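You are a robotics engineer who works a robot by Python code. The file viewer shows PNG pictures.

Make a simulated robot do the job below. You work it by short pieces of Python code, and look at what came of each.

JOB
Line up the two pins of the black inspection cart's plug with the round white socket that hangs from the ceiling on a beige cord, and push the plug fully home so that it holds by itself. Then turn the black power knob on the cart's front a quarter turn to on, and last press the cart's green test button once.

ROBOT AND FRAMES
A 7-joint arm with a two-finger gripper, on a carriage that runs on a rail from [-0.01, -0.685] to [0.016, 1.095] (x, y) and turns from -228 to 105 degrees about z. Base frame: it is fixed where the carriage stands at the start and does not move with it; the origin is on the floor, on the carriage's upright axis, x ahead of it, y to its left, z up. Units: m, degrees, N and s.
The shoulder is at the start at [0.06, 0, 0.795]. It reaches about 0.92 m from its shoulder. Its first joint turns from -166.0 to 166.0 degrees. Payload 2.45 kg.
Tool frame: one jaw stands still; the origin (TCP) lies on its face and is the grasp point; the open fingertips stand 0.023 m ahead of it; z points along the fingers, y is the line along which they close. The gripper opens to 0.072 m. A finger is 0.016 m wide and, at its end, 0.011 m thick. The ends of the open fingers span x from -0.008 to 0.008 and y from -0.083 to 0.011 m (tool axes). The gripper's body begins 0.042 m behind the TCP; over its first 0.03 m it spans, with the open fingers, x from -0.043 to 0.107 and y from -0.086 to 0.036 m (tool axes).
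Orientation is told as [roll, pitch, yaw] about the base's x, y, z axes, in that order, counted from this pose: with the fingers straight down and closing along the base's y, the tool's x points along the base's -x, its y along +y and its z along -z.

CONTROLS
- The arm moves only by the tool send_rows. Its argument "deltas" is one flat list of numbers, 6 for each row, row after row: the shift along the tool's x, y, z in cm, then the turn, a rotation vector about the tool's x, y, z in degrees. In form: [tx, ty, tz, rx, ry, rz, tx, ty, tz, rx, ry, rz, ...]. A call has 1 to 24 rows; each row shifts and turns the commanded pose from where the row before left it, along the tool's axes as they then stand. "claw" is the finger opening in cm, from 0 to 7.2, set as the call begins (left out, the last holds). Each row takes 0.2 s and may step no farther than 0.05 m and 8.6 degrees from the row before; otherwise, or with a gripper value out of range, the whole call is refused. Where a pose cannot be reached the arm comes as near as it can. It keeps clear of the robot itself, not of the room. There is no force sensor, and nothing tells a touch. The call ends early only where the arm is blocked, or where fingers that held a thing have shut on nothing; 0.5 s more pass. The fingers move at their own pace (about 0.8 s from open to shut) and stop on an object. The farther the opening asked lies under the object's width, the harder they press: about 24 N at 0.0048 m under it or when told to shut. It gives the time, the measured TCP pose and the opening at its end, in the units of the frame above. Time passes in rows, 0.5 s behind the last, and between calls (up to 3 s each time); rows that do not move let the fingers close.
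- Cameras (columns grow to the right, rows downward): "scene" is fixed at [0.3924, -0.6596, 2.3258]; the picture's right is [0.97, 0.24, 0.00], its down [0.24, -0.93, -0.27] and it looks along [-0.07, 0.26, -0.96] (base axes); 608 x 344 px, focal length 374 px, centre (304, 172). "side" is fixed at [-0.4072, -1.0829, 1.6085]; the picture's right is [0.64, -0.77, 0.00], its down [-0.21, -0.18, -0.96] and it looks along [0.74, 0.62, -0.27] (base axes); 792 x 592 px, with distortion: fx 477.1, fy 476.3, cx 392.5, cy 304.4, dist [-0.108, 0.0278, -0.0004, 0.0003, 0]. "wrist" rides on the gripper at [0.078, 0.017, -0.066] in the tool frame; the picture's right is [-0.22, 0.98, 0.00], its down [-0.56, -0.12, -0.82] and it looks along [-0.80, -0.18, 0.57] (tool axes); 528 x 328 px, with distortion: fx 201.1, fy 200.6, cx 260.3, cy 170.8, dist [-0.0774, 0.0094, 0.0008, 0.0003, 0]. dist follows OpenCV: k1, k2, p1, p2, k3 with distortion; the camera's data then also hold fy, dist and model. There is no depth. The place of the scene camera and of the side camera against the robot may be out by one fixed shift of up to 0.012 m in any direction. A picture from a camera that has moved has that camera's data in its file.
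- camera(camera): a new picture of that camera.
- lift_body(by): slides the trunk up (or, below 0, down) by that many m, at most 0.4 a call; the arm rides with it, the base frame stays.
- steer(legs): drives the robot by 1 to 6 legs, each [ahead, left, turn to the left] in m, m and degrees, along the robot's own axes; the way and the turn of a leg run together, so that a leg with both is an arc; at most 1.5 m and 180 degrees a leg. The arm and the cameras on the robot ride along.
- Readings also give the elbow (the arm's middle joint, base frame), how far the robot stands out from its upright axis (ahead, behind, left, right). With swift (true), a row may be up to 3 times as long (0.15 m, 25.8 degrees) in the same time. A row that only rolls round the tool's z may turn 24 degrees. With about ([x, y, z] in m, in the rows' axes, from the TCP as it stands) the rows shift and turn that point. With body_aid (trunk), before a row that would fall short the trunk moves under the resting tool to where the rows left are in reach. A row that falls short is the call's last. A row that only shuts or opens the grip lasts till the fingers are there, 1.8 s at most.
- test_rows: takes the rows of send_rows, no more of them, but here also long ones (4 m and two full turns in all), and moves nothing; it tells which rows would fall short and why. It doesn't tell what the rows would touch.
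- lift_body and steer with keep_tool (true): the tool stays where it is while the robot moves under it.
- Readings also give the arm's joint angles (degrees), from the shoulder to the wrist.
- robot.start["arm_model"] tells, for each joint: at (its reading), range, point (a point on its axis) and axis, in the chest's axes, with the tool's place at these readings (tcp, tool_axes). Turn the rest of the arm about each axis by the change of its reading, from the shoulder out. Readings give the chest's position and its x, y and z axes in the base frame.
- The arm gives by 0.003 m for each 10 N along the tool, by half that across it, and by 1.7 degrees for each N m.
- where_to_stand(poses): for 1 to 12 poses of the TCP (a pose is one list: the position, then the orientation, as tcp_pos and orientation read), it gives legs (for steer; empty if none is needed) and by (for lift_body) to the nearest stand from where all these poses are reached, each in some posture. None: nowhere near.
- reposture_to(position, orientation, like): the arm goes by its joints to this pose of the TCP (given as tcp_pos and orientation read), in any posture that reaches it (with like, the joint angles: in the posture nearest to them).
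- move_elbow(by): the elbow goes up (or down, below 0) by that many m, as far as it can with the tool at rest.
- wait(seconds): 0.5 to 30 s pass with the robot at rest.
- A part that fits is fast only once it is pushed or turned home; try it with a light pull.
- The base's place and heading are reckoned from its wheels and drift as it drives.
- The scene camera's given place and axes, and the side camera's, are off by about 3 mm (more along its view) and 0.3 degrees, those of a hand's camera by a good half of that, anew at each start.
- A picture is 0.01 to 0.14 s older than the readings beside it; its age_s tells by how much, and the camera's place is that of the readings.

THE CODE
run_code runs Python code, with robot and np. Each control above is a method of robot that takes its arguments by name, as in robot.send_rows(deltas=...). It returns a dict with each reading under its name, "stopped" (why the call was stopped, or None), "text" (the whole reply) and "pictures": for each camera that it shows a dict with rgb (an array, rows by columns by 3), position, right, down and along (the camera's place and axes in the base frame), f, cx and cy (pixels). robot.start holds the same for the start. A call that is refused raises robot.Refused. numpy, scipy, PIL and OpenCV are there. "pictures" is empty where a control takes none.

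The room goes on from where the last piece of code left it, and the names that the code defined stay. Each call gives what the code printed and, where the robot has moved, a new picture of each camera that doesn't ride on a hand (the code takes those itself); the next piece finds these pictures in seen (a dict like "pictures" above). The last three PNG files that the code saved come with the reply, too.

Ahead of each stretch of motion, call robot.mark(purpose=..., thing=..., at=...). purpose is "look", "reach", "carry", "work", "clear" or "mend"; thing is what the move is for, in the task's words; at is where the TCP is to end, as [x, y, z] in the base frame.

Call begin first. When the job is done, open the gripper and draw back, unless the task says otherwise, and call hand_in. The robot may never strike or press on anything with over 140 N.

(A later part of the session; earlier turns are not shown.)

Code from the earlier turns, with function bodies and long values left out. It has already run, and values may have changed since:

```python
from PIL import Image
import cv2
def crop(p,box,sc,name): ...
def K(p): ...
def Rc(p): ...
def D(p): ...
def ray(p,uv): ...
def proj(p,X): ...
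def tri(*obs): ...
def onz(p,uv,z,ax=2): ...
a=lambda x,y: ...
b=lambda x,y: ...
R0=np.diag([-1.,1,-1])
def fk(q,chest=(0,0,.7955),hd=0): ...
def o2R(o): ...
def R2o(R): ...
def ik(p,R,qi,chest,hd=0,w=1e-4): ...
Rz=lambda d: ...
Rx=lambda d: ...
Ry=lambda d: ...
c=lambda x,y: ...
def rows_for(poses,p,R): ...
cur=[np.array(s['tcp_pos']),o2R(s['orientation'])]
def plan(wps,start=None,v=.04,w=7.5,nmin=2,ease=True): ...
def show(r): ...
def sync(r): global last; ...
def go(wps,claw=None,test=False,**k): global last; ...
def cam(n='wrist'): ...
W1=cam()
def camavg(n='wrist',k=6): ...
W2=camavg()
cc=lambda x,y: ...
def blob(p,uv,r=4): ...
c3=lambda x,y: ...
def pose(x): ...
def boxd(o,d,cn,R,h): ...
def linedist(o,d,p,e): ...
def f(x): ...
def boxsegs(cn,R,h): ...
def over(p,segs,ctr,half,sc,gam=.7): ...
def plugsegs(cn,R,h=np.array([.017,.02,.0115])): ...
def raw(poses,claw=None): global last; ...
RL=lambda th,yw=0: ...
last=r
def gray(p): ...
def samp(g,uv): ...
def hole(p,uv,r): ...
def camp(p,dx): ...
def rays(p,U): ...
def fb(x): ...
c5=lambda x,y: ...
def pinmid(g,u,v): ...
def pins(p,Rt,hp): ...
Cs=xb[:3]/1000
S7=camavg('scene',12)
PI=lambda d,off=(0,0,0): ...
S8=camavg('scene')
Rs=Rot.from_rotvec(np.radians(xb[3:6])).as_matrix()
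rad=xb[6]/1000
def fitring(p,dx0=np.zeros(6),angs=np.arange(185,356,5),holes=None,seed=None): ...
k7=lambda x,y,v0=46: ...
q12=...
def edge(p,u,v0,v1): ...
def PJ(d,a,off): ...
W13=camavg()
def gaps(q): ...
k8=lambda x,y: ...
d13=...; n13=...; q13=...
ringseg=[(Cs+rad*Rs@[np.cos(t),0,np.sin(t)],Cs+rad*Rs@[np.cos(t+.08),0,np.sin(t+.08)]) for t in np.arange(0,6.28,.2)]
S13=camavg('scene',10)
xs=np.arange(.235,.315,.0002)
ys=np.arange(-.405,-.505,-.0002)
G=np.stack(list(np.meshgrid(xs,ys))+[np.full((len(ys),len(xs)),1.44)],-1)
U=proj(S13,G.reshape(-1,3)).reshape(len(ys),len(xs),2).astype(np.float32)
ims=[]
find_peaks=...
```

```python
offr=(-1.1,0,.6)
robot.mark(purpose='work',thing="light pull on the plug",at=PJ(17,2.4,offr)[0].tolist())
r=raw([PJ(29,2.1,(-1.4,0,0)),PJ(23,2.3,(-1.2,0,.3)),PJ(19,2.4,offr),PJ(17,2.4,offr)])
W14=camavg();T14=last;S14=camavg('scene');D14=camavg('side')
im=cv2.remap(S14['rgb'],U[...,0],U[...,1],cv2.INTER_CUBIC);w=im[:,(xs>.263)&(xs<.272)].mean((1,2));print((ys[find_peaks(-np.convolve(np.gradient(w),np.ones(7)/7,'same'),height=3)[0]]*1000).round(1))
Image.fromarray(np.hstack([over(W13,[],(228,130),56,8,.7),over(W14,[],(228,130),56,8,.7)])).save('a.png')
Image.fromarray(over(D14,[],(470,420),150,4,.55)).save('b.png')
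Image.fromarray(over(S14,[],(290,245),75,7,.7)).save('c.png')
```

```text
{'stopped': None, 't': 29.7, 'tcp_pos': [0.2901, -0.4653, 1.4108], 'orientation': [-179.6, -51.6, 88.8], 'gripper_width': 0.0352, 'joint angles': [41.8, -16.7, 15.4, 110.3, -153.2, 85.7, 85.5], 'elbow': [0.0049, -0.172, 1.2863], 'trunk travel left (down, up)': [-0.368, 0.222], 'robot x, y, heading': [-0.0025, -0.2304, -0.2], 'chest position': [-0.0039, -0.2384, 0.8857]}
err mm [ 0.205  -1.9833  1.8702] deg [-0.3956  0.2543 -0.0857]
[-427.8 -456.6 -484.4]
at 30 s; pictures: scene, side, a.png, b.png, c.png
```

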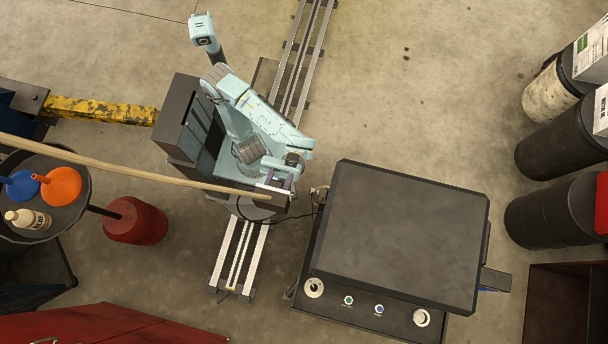

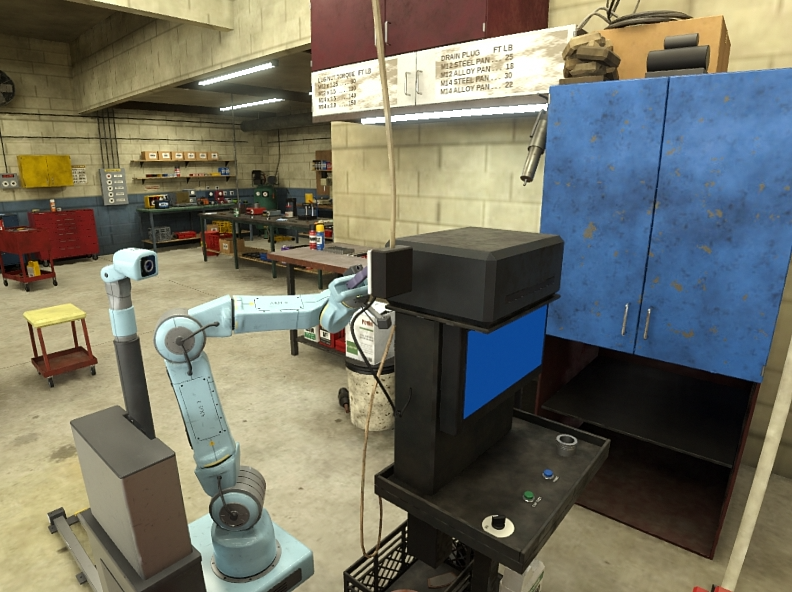

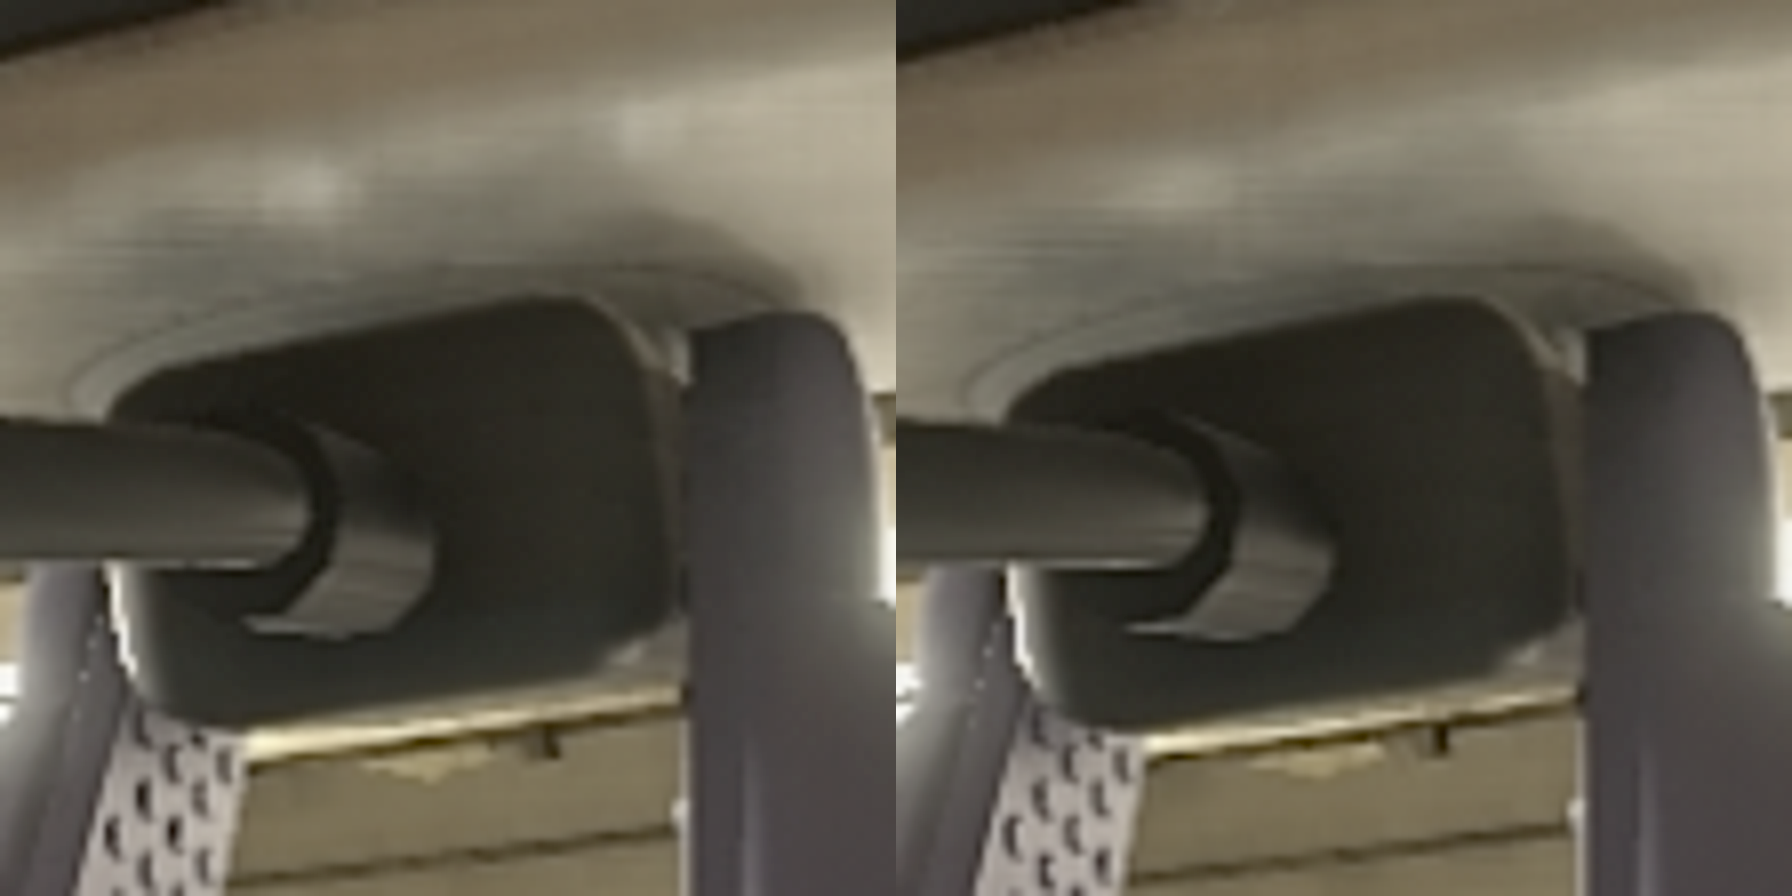

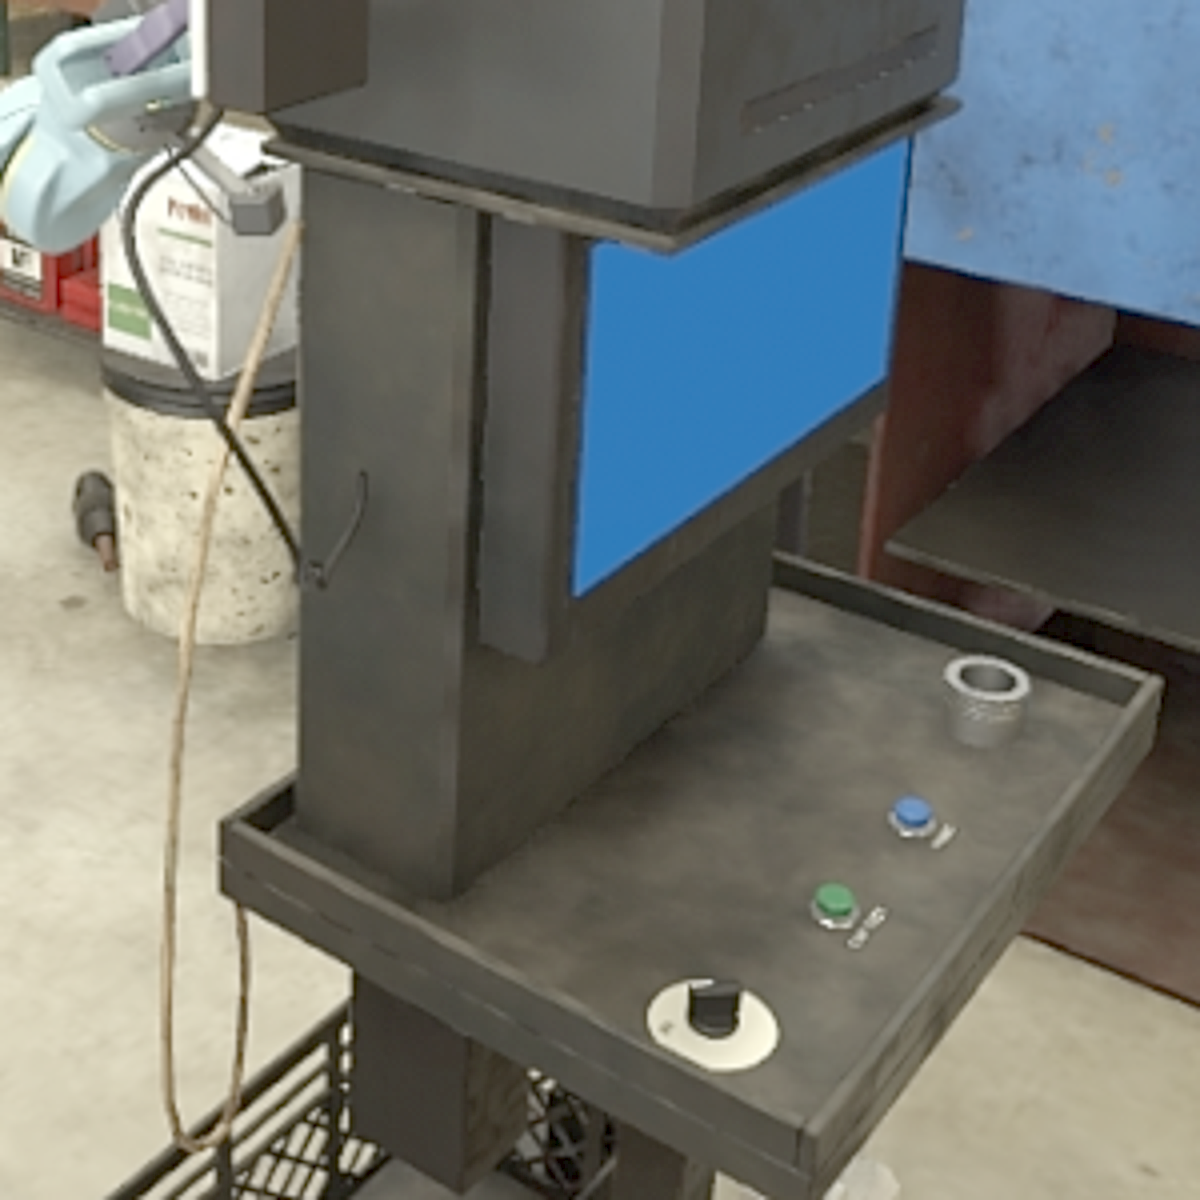

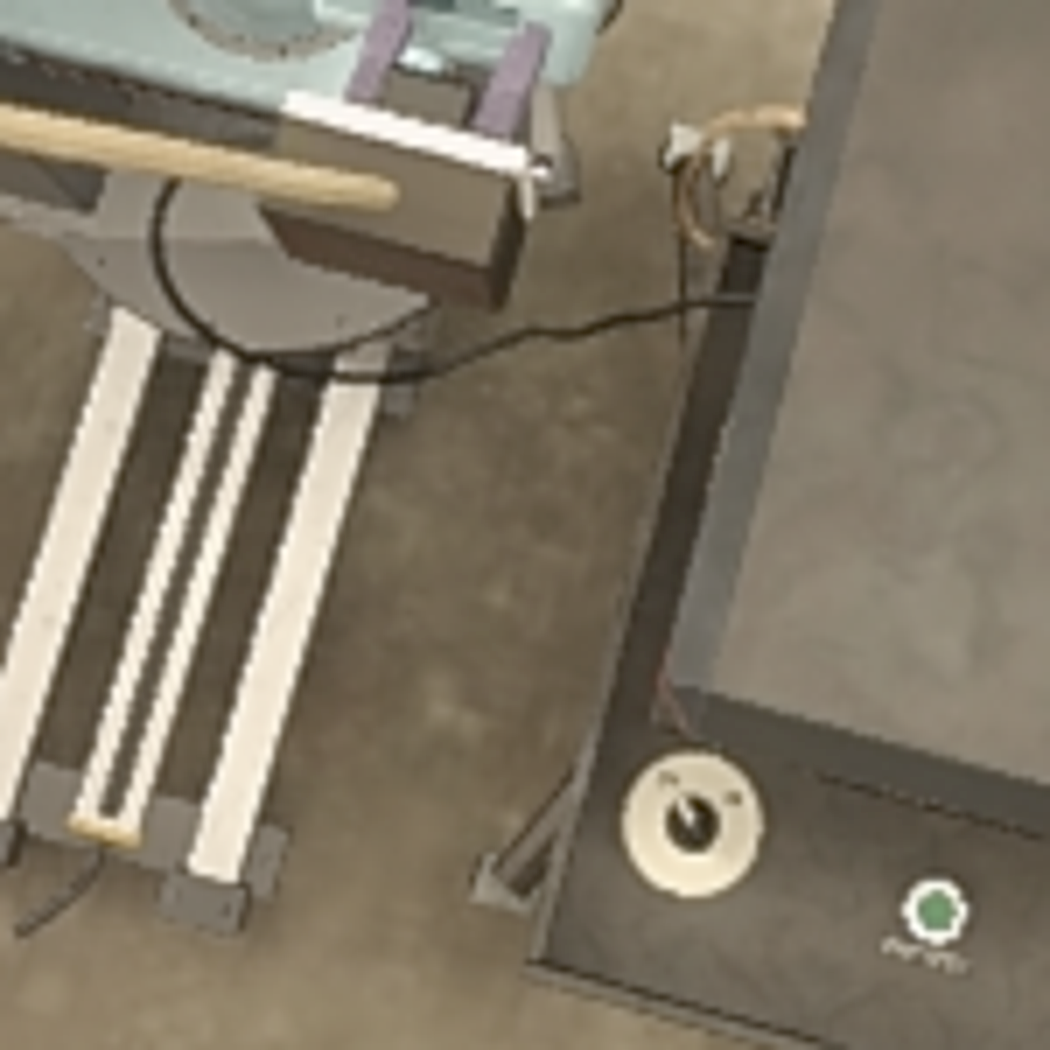

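```python
kd=lambda x,y:(320+x/4-.5,270+y/4-.5);ks=lambda x,y:(215+x/7-.5,170+y/7-.5)
sp=np.array([ks(*u) for u in[(175,180),(158,230),(170,290),(220,345),(300,375),(400,378),(470,360),(530,335),(590,328),(690,303),(755,300)]])
sp=np.c_[np.interp(np.arange(0,10,.05),range(11),sp[:,0]),np.interp(np.arange(0,10,.05),range(11),sp[:,1])]
cord=[]
for u in[(140,195),(127,230),(140,290),(180,360),(230,440),(270,510),(300,560),(345,535)]:
    t=[tri((D14,kd(*u)),(S14,x)) for x in sp];e=np.array([x[1][0] for x in t]);idx=[i for i in range(1,len(e)-1) if e[i]<=e[i-1] and e[i]<e[i+1] and e[i]<.012]
    print(u,[(t[i][0].round(3),e[i]) for i in idx])
print('column corner',onz(D14,kd(453,900),.812),'far',onz(D14,kd(765,635),.812))
for x in(.41,.43): print('monitor',onz(D14,kd(545,660),x,0),onz(D14,kd(482,640),x,0))
print('shelf',onz(D14,kd(672,250),.395,0))
print('tray corner',tri((D14,kd(808,1130)),(S14,ks(530,963))))
print('dial',tri((D14,kd(712,1024)),(S14,ks(693,824))),'knob top',tri((D14,kd(714,986)),(S14,ks(693,817))),'green',tri((D14,kd(835,897)),(S14,ks(936,909))))
for z in(0,1.0,1.5): print('red cabinet',z,[onz(S14,u,z).round(2) for u in[(105,302),(230,338),(27,311),(90,343)]])
print('red top corners',tri((W2,(96,137)),(S14,(27,311))),tri((W1,(126,141)),(S14,(27,311))))
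print('drain',[onz(S14,u,z).round(2) for u,z in[((165,220),.4),((90,185),1.0)]])
```

```text
(140, 195) [(array([ 0.175, -0.508,  1.351]), np.float64(0.0001))]
(127, 230) [(array([ 0.172, -0.502,  1.334]), np.float64(0.0001))]
(140, 290) [(array([ 0.166, -0.515,  1.31 ]), np.float64(0.0002))]
(180, 360) [(array([ 0.172, -0.534,  1.279]), np.float64(0.0001))]
(230, 440) [(array([ 0.192, -0.545,  1.236]), np.float64(0.0))]
(270, 510) [(array([ 0.223, -0.543,  1.187]), np.float64(0.0001)), (array([ 0.301, -0.489,  1.138]), np.float64(0.009))]
(300, 560) [(array([ 0.282, -0.513,  1.126]), np.float64(0.0006)), (array([ 0.286, -0.509,  1.122]), np.float64(0.0007)), (array([ 0.29 , -0.506,  1.12 ]), np.float64(0.0008)), (array([ 0.294, -0.502,  1.117]), np.float64(0.0009)), (array([ 0.299, -0.498,  1.114]), np.float64(0.001)), (array([ 0.302, -0.495,  1.111]), np.float64(0.0011)), (array([ 0.313, -0.488,  1.104]), np.float64(0.0))]
(345, 535) [(array([ 0.289, -0.524,  1.143]), np.float64(0.011)), (array([ 0.292, -0.521,  1.141]), np.float64(0.0111)), (array([ 0.295, -0.519,  1.139]), np.float64(0.0112)), (array([ 0.297, -0.517,  1.138]), np.float64(0.0113)), (array([ 0.299, -0.515,  1.136]), np.float64(0.0114)), (array([ 0.303, -0.512,  1.134]), np.float64(0.0115)), (array([ 0.305, -0.51 ,  1.132]), np.float64(0.0116)), (array([ 0.307, -0.508,  1.131]), np.float64(0.0117)), (array([ 0.309, -0.507,  1.129]), np.float64(0.0118))]
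column corner [ 0.4419 -0.5084  0.812 ] far [ 0.8686 -0.5129  0.812 ]
monitor [ 0.41   -0.5869  1.034 ] [ 0.41   -0.544   1.0308]
monitor [ 0.43   -0.5747  1.0199] [ 0.43   -0.5308  1.0167]
shelf [ 0.395  -0.658   1.2993]
tray corner (array([ 0.3709, -0.7837,  0.8412]), [0.0028, 0.0028])
dial (array([ 0.439 , -0.6931,  0.8158]), [0.0019, 0.0019]) knob top (array([ 0.4381, -0.6906,  0.843 ]), [0.0037, 0.0037]) green (array([ 0.5772, -0.7042,  0.827 ]), [0.0026, 0.0026])
red cabinet 0 [array([-0.71, -1.09,  0.  ]), array([ 0.06, -1.1 ,  0.  ]), array([-1.13, -1.25,  0.  ]), array([-0.7 , -1.32,  0.  ])]
red cabinet 1.0 [array([-0.23, -0.9 ,  1.  ]), array([ 0.21, -0.91,  1.  ]), array([-0.48, -0.99,  1.  ]), array([-0.23, -1.03,  1.  ])]
red cabinet 1.5 [array([ 0.  , -0.81,  1.5 ]), array([ 0.28, -0.81,  1.5 ]), array([-0.15, -0.87,  1.5 ]), array([ 0.  , -0.89,  1.5 ])]
red top corners (array([-0.3465, -0.8828,  1.2771]), [0.064, 0.064]) (array([-0.3943, -0.8899,  1.2422]), [0.0825, 0.0825])
drain [array([-0.37, -0.57,  0.4 ]), array([-0.44, -0.54,  1.  ])]
at 30 s; pictures: none, as the robot has not moved
```

```python
print(tri((W2,(96,137)),(W1,(126,141))),onz(W2,(96,137),-1.1,1),onz(W1,(235,123),-1.1,1),onz(W2,(140,95),-1.07,1))
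cordP=np.array([[.272,-.474,1.39],[.24,-.48,1.35],[.19,-.49,1.34],[.166,-.515,1.31],[.172,-.534,1.279],[.192,-.545,1.236],[.223,-.543,1.187],[.29,-.506,1.12],[.36,-.47,1.07],[.44,-.45,1.08]])
cordP=np.array([np.interp(np.arange(0,9.01,.2),range(10),cordP[:,i]) for i in range(3)]).T
def track(poses,q,ch,hd=0,pr=3):
    for i,(p,R) in enumerate(poses):
        q,e,ea=ik(p,R,q,ch,hd)
        if i%pr==pr-1 or i==len(poses)-1: P=fk(q,ch,hd)[2];print(i,p.round(2),q.round(0),round(e,3),'elb',P[3].round(2),'wr',P[5].round(2))
    return q
RD=lambda yw:Rz(yw)@R0
ch=np.array(last['chest position']);q=np.array(last['joint angles'])
wA=[(np.array([.293,-.39,1.39]),RL(115)),(np.array([.24,-.35,1.25]),RL(60)),(np.array([.13,-.42,1.10]),RL(15,-10)),(np.array([.04,-.50,1.0]),RD(-100))]
pl=plan(wA);print(len(pl));qa=track(pl,q,ch)
print(robot.test_rows(deltas=rows_for(pl[:24],*cur))['text'])
for yw in(135,45,-45,-135):
    for z in(.885,.7):
        print(yw,z,ik(np.array([.437,-.70,.852]),RD(yw),np.array([0,0,0,100,-30,90,-40-yw]),(-.01,-.68,z))[0].round(0))
```

```text
(array([-0.6919, -1.0867,  1.2004]), [0.003, 0.003]) [-0.7088 -1.1     1.1985] [ 0.0666 -1.1     1.2123] [-0.3567 -1.07    1.0456]
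20
2 [ 0.29 -0.38  1.38] [  37.  -21.   27.  108. -129.   94.   65.] 0.0 elb [-0.03 -0.15  1.28] wr [ 0.29 -0.21  1.32]
5 [ 0.28 -0.36  1.33] [  32.  -23.   28.  106. -108.  102.   53.] 0.0 elb [-0.04 -0.16  1.27] wr [ 0.28 -0.18  1.34]
8 [ 0.25 -0.35  1.26] [ 25. -26.  21. 108. -89. 107.  48.] 0.0 elb [-0.07 -0.16  1.27] wr [ 0.25 -0.19  1.34]
11 [ 0.2  -0.37  1.19] [ 20. -30.   8. 114. -71. 106.  46.] 0.0 elb [-0.1  -0.18  1.26] wr [ 0.21 -0.24  1.33]
14 [ 0.14 -0.41  1.12] [ 17. -33. -14. 122. -57. 101.  40.] 0.0 elb [-0.13 -0.19  1.25] wr [ 0.15 -0.35  1.29]
17 [ 0.08 -0.46  1.04] [ 14. -34. -38. 128. -53.  92.  30.] 0.0 elb [-0.15 -0.21  1.24] wr [ 0.08 -0.45  1.22]
19 [ 0.04 -0.5   1.  ] [  9. -33. -55. 128. -54.  88.  23.] 0.0 elb [-0.15 -0.24  1.24] wr [ 0.04 -0.5   1.18]
every row is in reach
135 0.885 [   0.   17.   -3.  124.  -10.   45. -151.]
135 0.7 [   1.    4.   -2.  105.  -24.   84. -163.]
45 0.885 [  0.  17.  -3. 124. -10.  45. -61.]
45 0.7 [  1.   4.  -2. 105. -24.  84. -73.]
-45 0.885 [  0.  17.  -3. 124. -10.  45.  29.]
-45 0.7 [  1.   4.  -2. 105. -24.  84.  17.]
-135 0.885 [  0.  17.  -3. 124. -10.  45. 119.]
-135 0.7 [  1.   4.  -2. 105. -24.  84. 107.]
at 30 s; pictures: scene, side
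```

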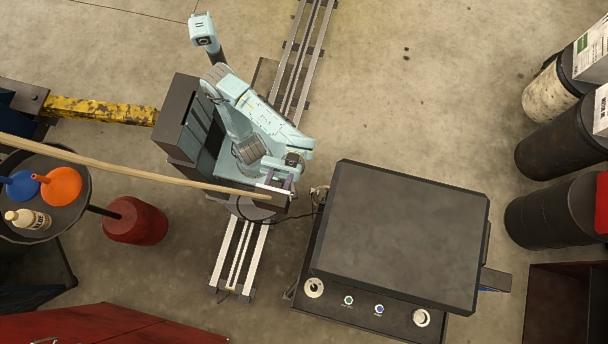

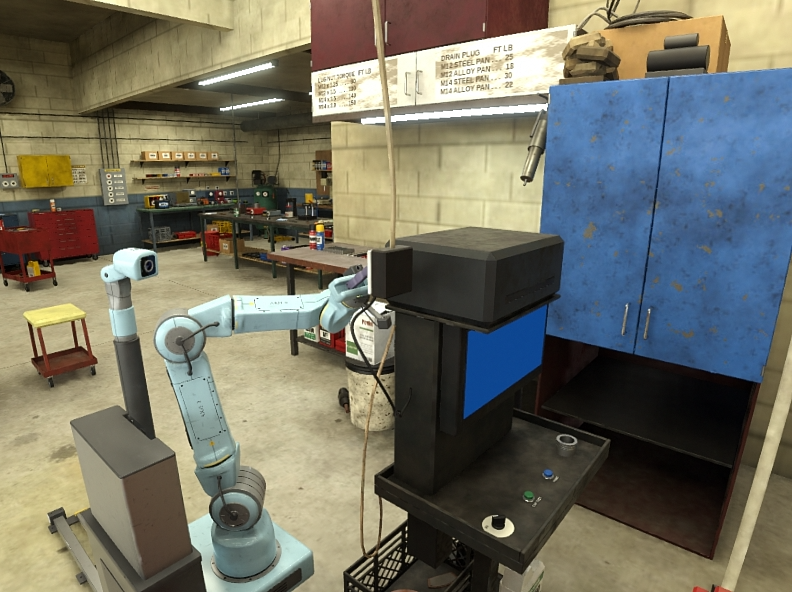

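```python
print('pan',tri((W1,(85,110)),(S14,(10,215))),tri((W1,(53,104)),(S14,(34,177))))
p0,Rq=cur[0].copy(),cur[1].copy()
pe=np.array([.225,-.29,1.085])
pl=[(p0,Rq),(p0+[.003,.002,.001],Rq),(p0+[.004,.018,0],Rq)]
pl+=plan([(p0+[.004,.06,-.01],RL(122)),(np.array([.275,-.345,1.29]),RL(65)),(pe,RD(-75))],start=pl[-1],w=7.6,ease=False)
print(len(pl));t=robot.test_rows(deltas=rows_for(pl,*cur))['text'];print(t)
track(pl,np.array(last['joint angles']),ch)
if 'every row' in t and len(pl)<=24:
    robot.mark(purpose='clear',thing="the cart's plug",at=pe.tolist())
    r=raw(pl,claw=4.8)
    S15=camavg('scene');D15=camavg('side')
    Image.fromarray(np.hstack([over(S14,[],(277,182),32,14,1),over(S15,[],(277,182),32,14,1)])).save('a.png')
```

```text
pan (array([-0.57  , -0.7125,  1.118 ]), [0.0088, 0.0088]) (array([-0.5524, -0.5707,  1.1285]), [0.0019, 0.0019])
21
every row is in reach
2 [ 0.29 -0.45  1.41] [  42.  -18.   18.  111. -152.   88.   83.] 0.0 elb [-0.   -0.17  1.28] wr [ 0.3 -0.3  1.3]
5 [ 0.29 -0.38  1.38] [  36.  -21.   27.  108. -128.   95.   63.] 0.0 elb [-0.03 -0.16  1.28] wr [ 0.29 -0.21  1.32]
8 [ 0.28 -0.36  1.34] [  33.  -21.   28.  103. -108.  104.   51.] 0.0 elb [-0.03 -0.16  1.28] wr [ 0.28 -0.18  1.35]
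11 [ 0.27 -0.34  1.29] [ 29. -22.  25. 100. -91. 111.  44.] 0.0 elb [-0.04 -0.17  1.28] wr [ 0.27 -0.18  1.37]
14 [ 0.26 -0.32  1.23] [ 22. -23.  17. 103. -72. 112.  39.] 0.0 elb [-0.06 -0.18  1.27] wr [ 0.26 -0.2   1.36]
17 [ 0.25 -0.31  1.16] [ 16. -26.   8. 111. -52. 108.  36.] 0.0 elb [-0.08 -0.19  1.27] wr [ 0.24 -0.24  1.33]
20 [ 0.22 -0.29  1.08] [ 12. -27.  -3. 123. -32. 101.  30.] 0.0 elb [-0.09 -0.21  1.26] wr [ 0.23 -0.29  1.27]
{'stopped': None, 't': 34.8, 'tcp_pos': [0.2286, -0.2896, 1.0836], 'orientation': [0.0, 0.0, -75.0], 'gripper_width': 0.0479, 'joint angles': [13.2, -26.4, -2.1, 123.3, -31.8, 100.0, 29.0], 'elbow': [-0.0855, -0.2047, 1.2678], 'trunk travel left (down, up)': [-0.368, 0.222], 'robot x, y, heading': [-0.0025, -0.2302, -0.2], 'chest position': [-0.0037, -0.2357, 0.885]}
err mm [ 3.6  0.4 -1.4] deg [ 0.  0. -0.]
at 35 s; pictures: scene, side, a.png
```

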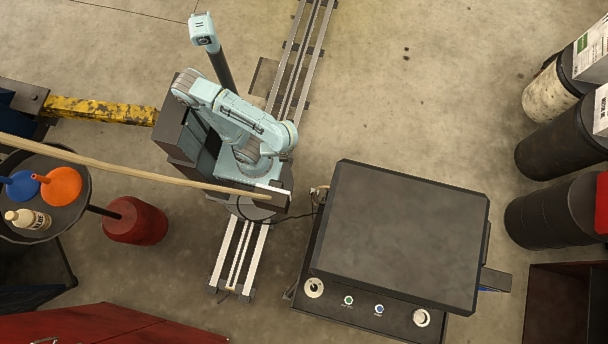

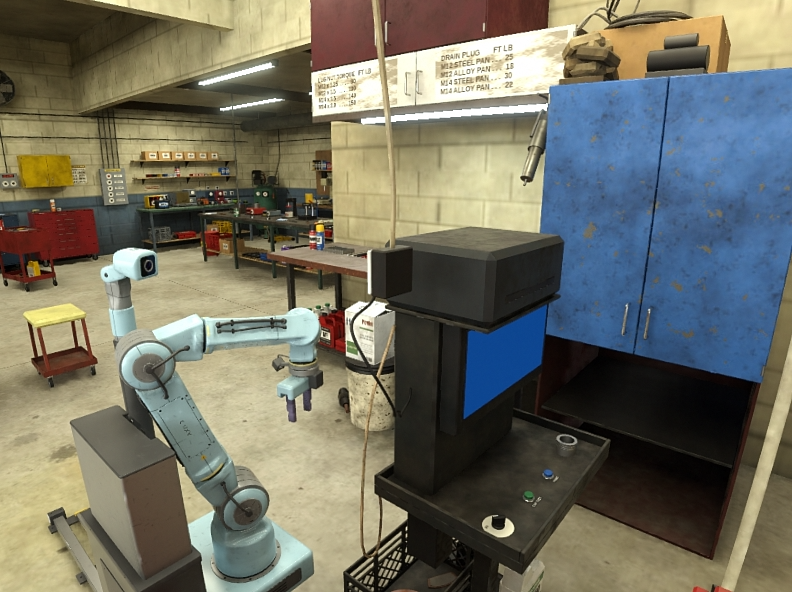

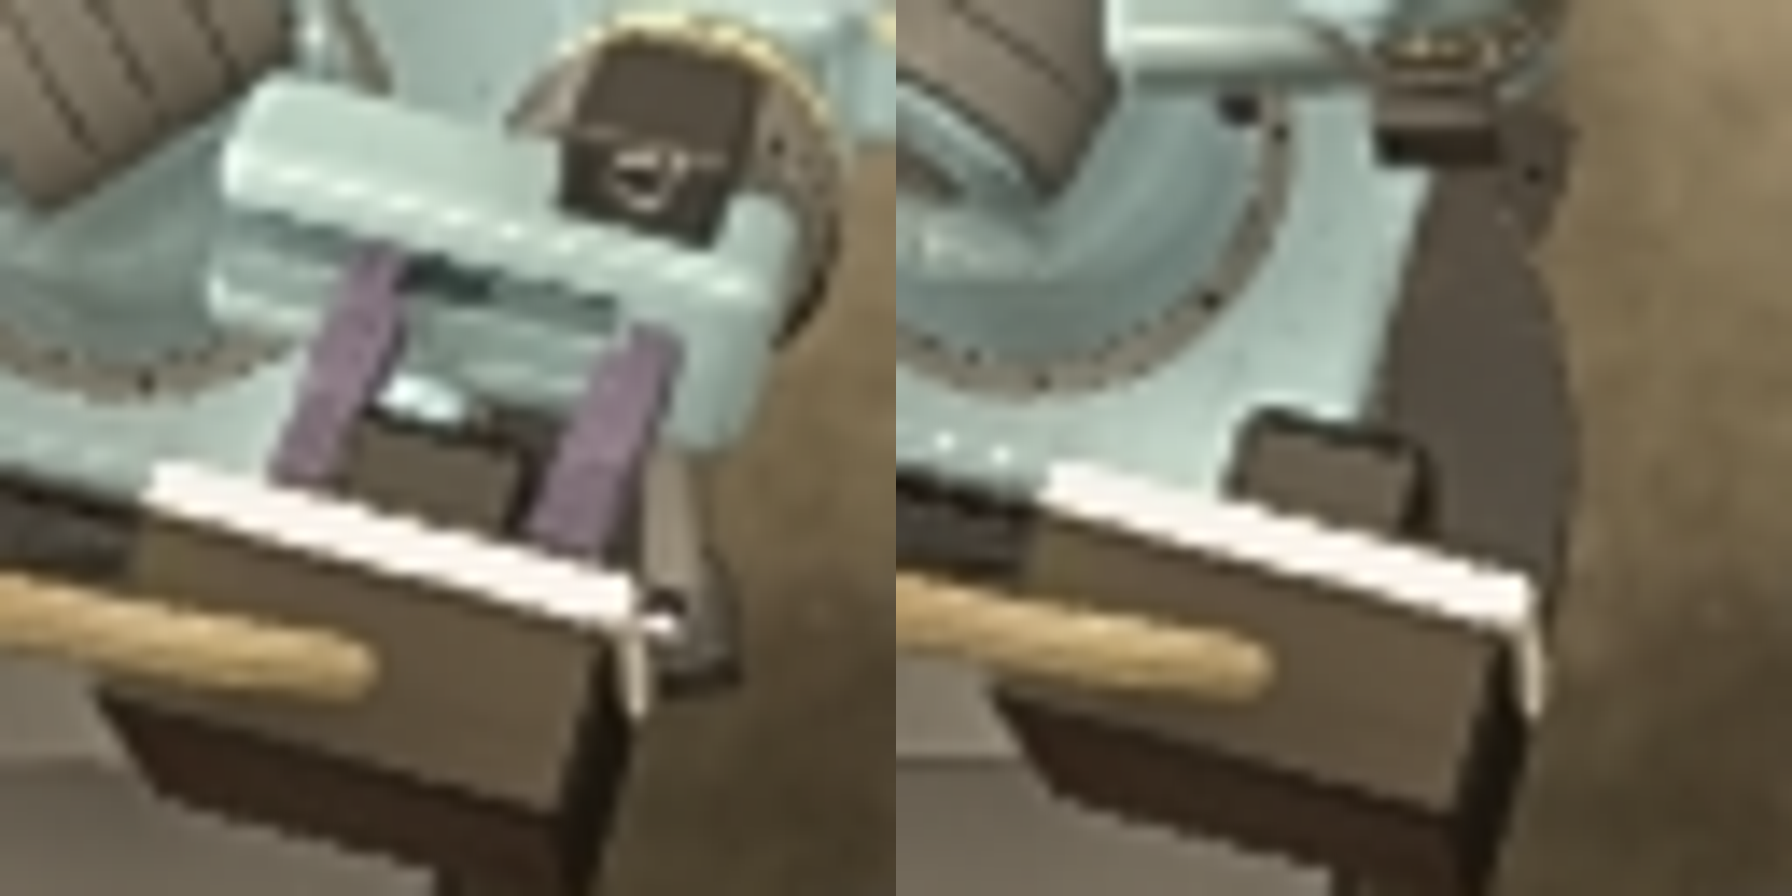

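```python
def plugedge():
    im=cv2.remap(camavg('scene')['rgb'],U[...,0],U[...,1],cv2.INTER_CUBIC);w=im[:,(xs>.263)&(xs<.272)].mean((1,2));return (ys[find_peaks(-np.convolve(np.gradient(w),np.ones(7)/7,'same'),height=2)[0]]*1000).round(1)
print(plugedge())
robot.mark(purpose='reach',thing="the black power knob",at=[.438,-.698,.85])
r=robot.lift_body(by=-.27);sync(r)
if not r['stopped']:
    r=robot.steer(legs=[[-.005,-.44,0]]);sync(r)
W16=camavg();crop(W16,(0,0,528,328),2,'a.png')
```

```text
[-456.8 -484.4 -503.8]
{'stopped': None, 't': 36.6, 'tcp_pos': [0.2293, -0.2889, 0.9813], 'orientation': [-0.1, -0.1, -75.0], 'gripper_width': 0.0479, 'joint angles': [13.0, -26.3, -2.2, 123.1, -31.9, 100.1, 29.2], 'elbow': [-0.0846, -0.2034, 1.1616], 'trunk travel left (down, up)': [-0.265, 0.325], 'robot x, y, heading': [-0.0025, -0.2302, -0.2], 'chest position': [-0.0034, -0.2374, 0.7824]}
{'stopped': None, 't': 40.1, 'tcp_pos': [0.2226, -0.7371, 0.9819], 'orientation': [0.0, -0.1, -75.5], 'gripper_width': 0.0479, 'joint angles': [23.8, -26.4, 3.7, 123.2, -29.2, 100.0, 23.4], 'elbow': [-0.084, -0.6175, 1.1634], 'trunk travel left (down, up)': [-0.266, 0.324], 'robot x, y, heading': [-0.0099, -0.6781, -0.5], 'chest position': [-0.0106, -0.6816, 0.7826]}
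at 40 s; pictures: scene, side, a.png
```

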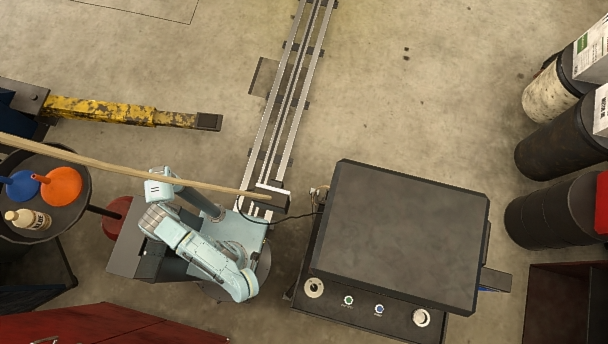

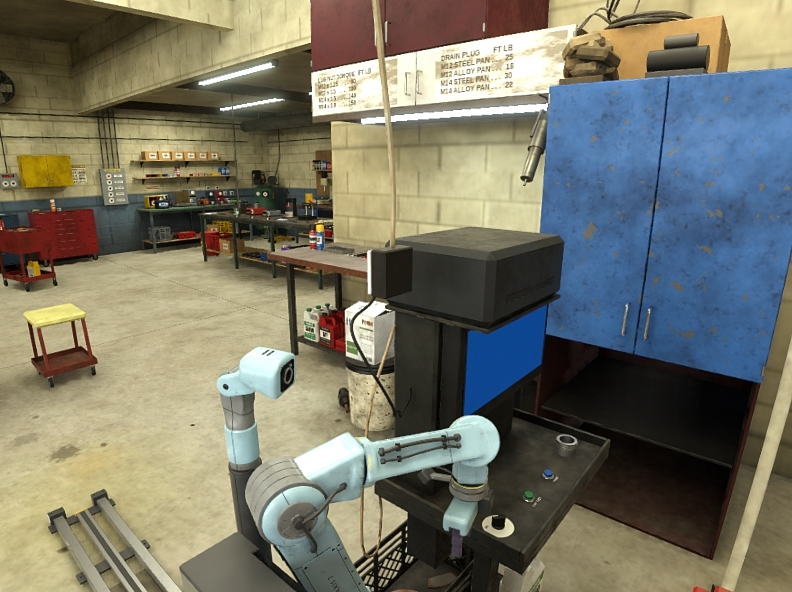

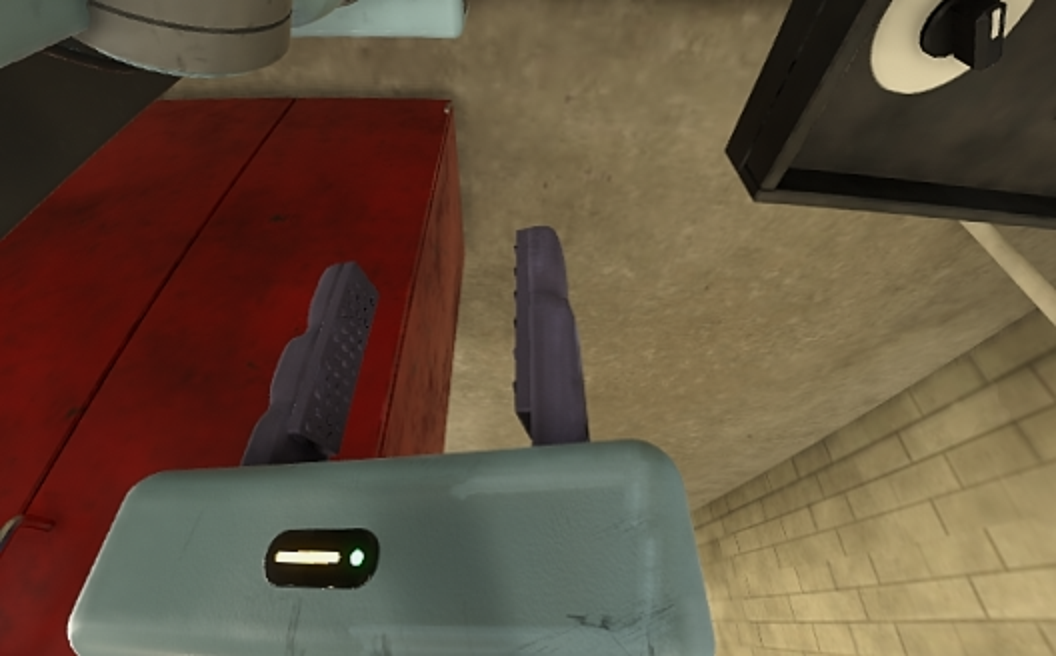

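```python
print(r['text'])
print(plugedge())
S16=camavg('scene');D16=camavg('side');T16=last
Image.fromarray(np.vstack([np.hstack([over(S15,[],(277,195),48,8,.8),over(S16,[],(277,195),48,8,.8)]),np.hstack([over(D15,[],(380,330),96,4,.8),over(D16,[],(380,330),96,4,.8)])])).save('a.png')
```

```text
t: 40.1
tcp_pos: [0.2226, -0.7371, 0.9819]
orientation: [0.0, -0.1, -75.5]
gripper_width: 0.0479
joint angles: [23.8, -26.4, 3.7, 123.2, -29.2, 100.0, 23.4]
elbow: [-0.084, -0.6175, 1.1634]
trunk travel left (down, up): [-0.266, 0.324]
robot x, y, heading: [-0.0099, -0.6781, -0.5]
stands out: [0.298, 0.228, 1.987, 0.219]
chest position: [-0.0106, -0.6816, 0.7826]
chest axes: [[0.9999, -0.0111, -0.0001], [0.0111, 0.9999, 0.0], [0.0001, 0.0, 1.0]]
cut short: leg 1
[-406.8 -456.8 -484.4 -503.8]
at 40 s; pictures: a.png
```

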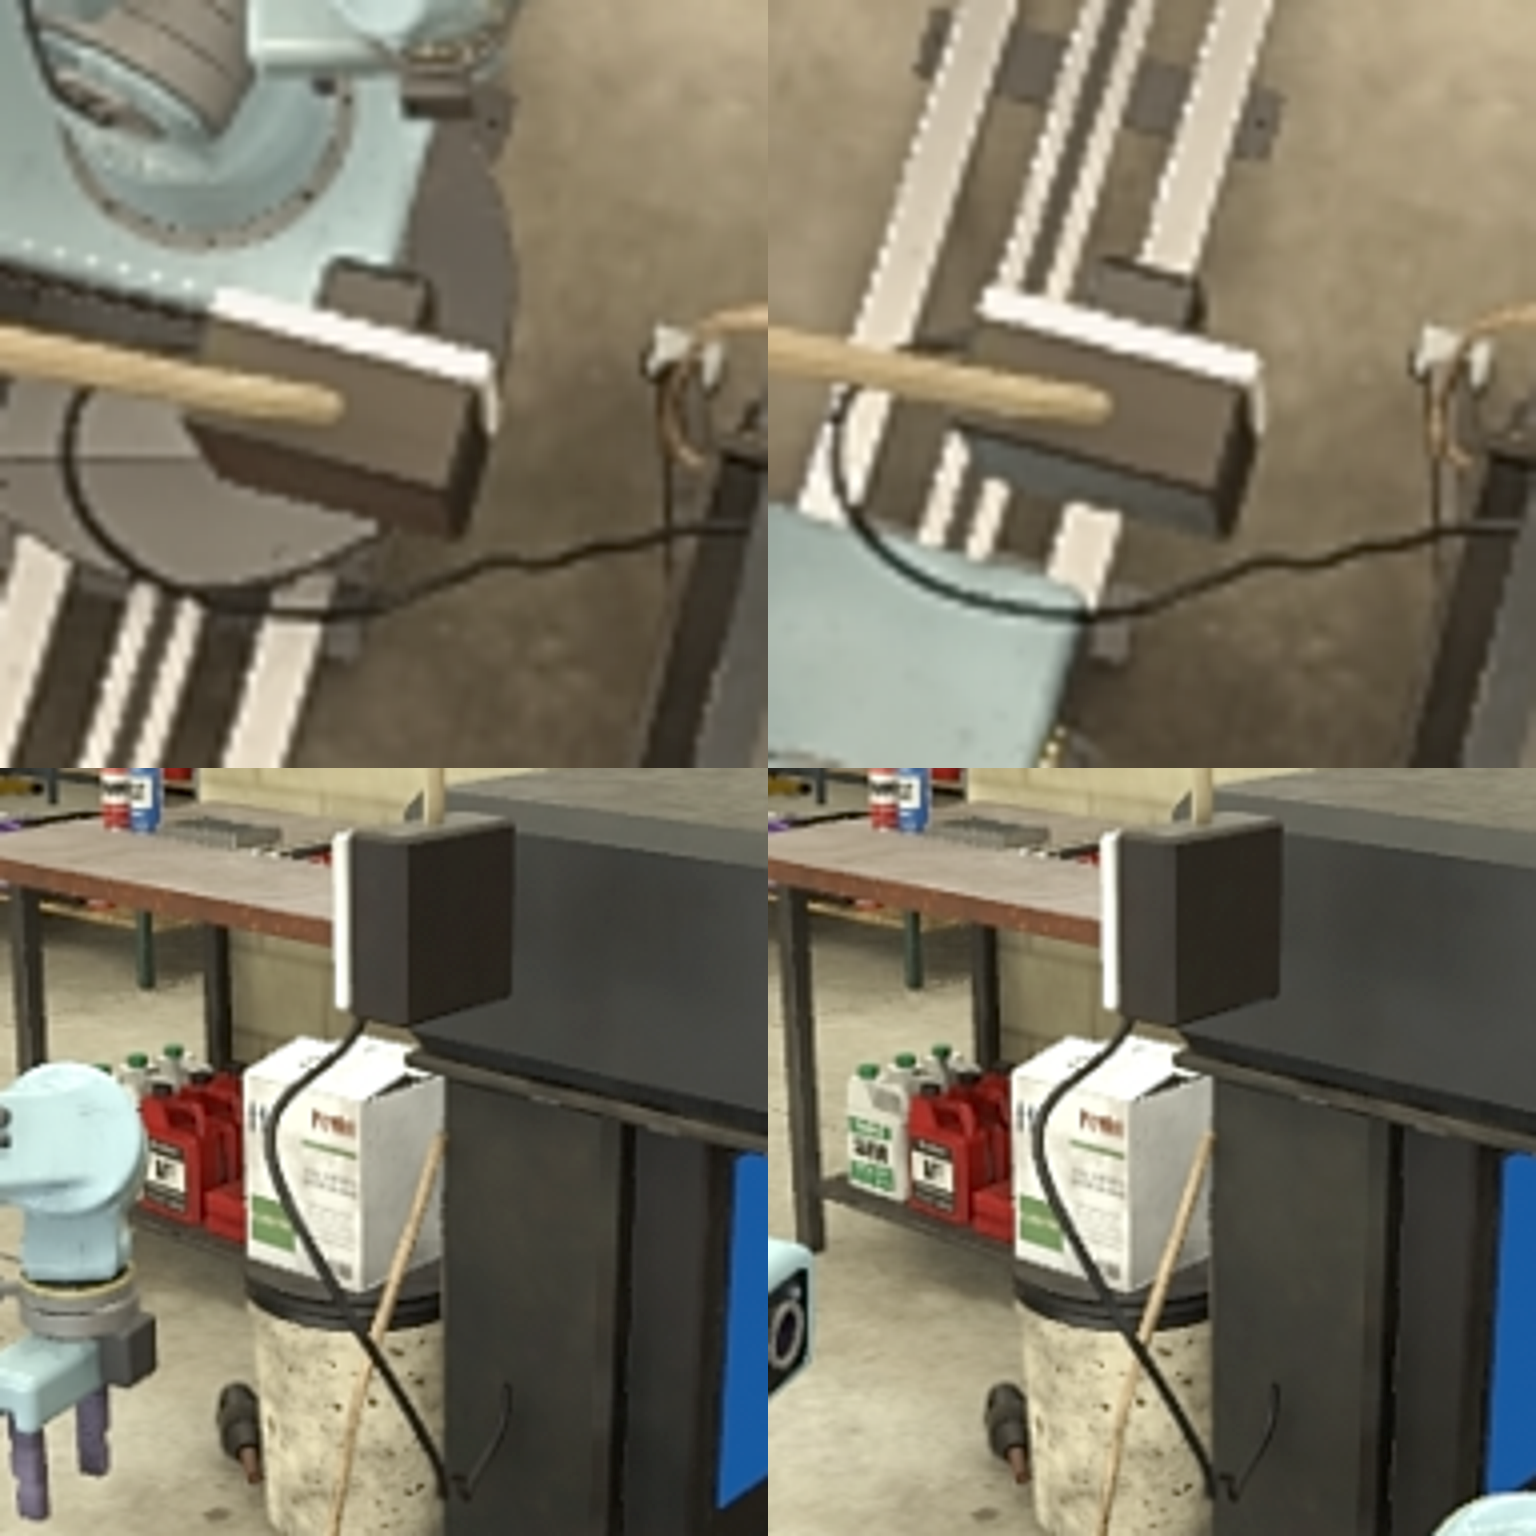

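```python
print(onz(W16,(494,17),.839))
kn=np.array([.437,-.698,.839])
Rk=RD(-45)
r=go([(np.array([.36,-.705,.945]),RD(-53)),(kn+Rk[:,1]*.011+[0,0,.056],Rk)],claw=3.0,v=.032)
W17=camavg();T17=last;crop(W17,(0,0,528,328),2,'a.png');Image.fromarray(over(W17,[],(240,60),60,8,.6)).save('b.png')
```

```text
[ 0.435  -0.6991  0.839 ]
{'stopped': None, 't': 42.4, 'tcp_pos': [0.4434, -0.6906, 0.8903], 'orientation': [-0.2, 0.2, -44.8], 'gripper_width': 0.0299, 'joint angles': [13.9, 7.2, 14.7, 109.2, -23.3, 75.6, 24.6], 'elbow': [0.1372, -0.6961, 1.1798], 'trunk travel left (down, up)': [-0.266, 0.324], 'robot x, y, heading': [-0.0113, -0.6842, -0.6], 'chest position': [-0.0107, -0.6821, 0.7826]}
8 rows; err mm [-1.3782 -0.3782 -4.7   ] deg [-0.0005  0.2828  0.2003]
at 42 s; pictures: scene, side, a.png, b.png
```

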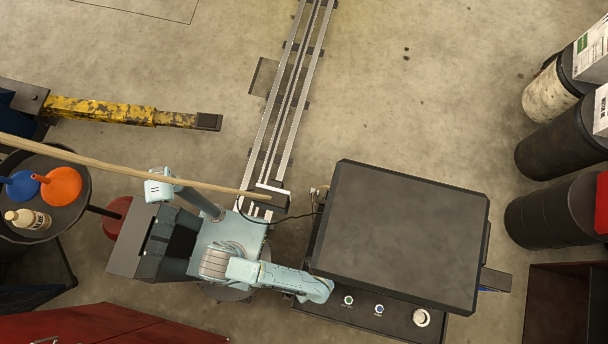

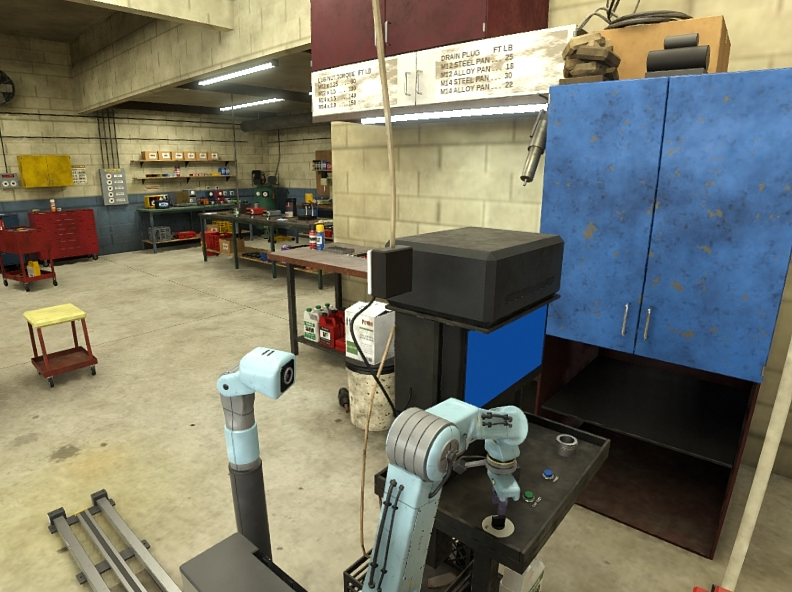

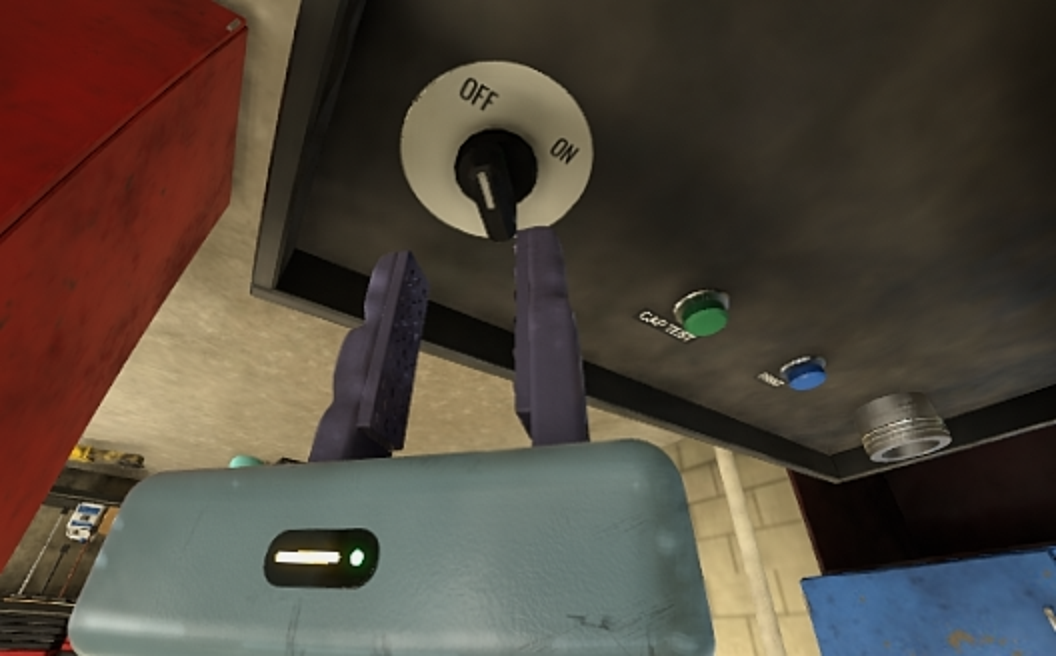

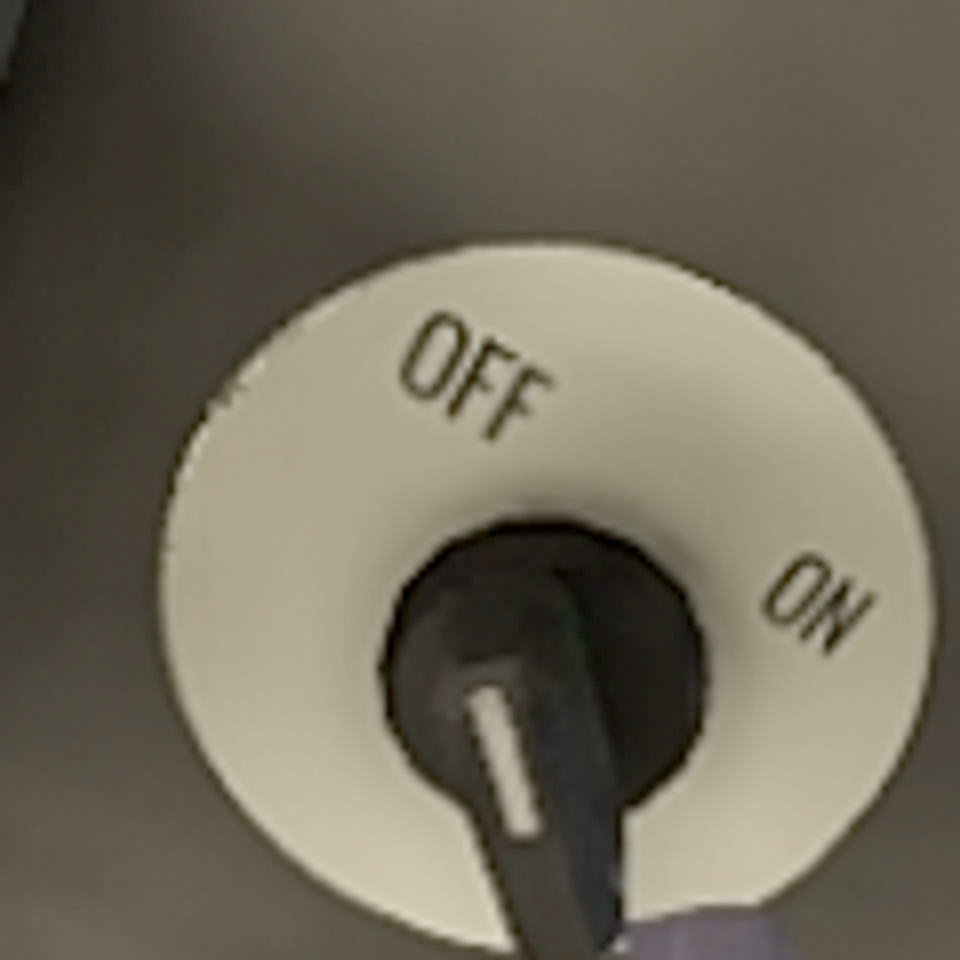

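```python
print(W17['position'],W17['position']-o2R(T17['orientation'])@[.078,.0175,-.066],W16['position']-o2R(T16['orientation'])@[.078,.0175,-.066])
Image.fromarray(np.hstack([over(W17,[],(250,95),40,10,.45),over(W16,[],(480,40),40,10,.45)])).save('a.png')
Image.fromarray(over(W17,[],(348,158),32,12,.7)).save('b.png')
kb=lambda x,y:(180+x/8-.5,y/8-.5)
rim=[kb(*u) for u in[(160,575),(200,430),(330,297),(530,241),(730,290),(870,420),(935,610),(880,780),(800,875),(400,925),(260,830),(185,705)]]
def circ(P):
    A=np.c_[2*P[:,:2],np.ones(len(P))];x=np.linalg.lstsq(A,(P[:,:2]**2).sum(1),rcond=None)[0];r=np.sqrt(x[2]+x[0]**2+x[1]**2);return x[:2],round(r,4),round((np.linalg.norm(P[:,:2]-x[:2],axis=1)-r).std(),5)
for z in(.808,.812,.816): print(z,circ(np.array([onz(W17,u,z) for u in rim])),onz(W17,kb(475,378),z),onz(W17,kb(818,603),z))
```

```text
[ 0.4019 -0.6245  0.9552] [ 0.4446 -0.6919  0.889 ] [ 0.2219 -0.7377  0.9804]
0.808 (array([ 0.4399, -0.7032]), np.float64(0.0375), np.float64(0.00026)) [ 0.4213 -0.6833  0.808 ] [ 0.4587 -0.6839  0.808 ]
0.812 (array([ 0.4389, -0.701 ]), np.float64(0.0365), np.float64(0.00026)) [ 0.4208 -0.6817  0.812 ] [ 0.4572 -0.6823  0.812 ]
0.816 (array([ 0.4379, -0.6989]), np.float64(0.0355), np.float64(0.00025)) [ 0.4203 -0.6801  0.816 ] [ 0.4556 -0.6807  0.816 ]
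at 42 s; pictures: a.png, b.png
```

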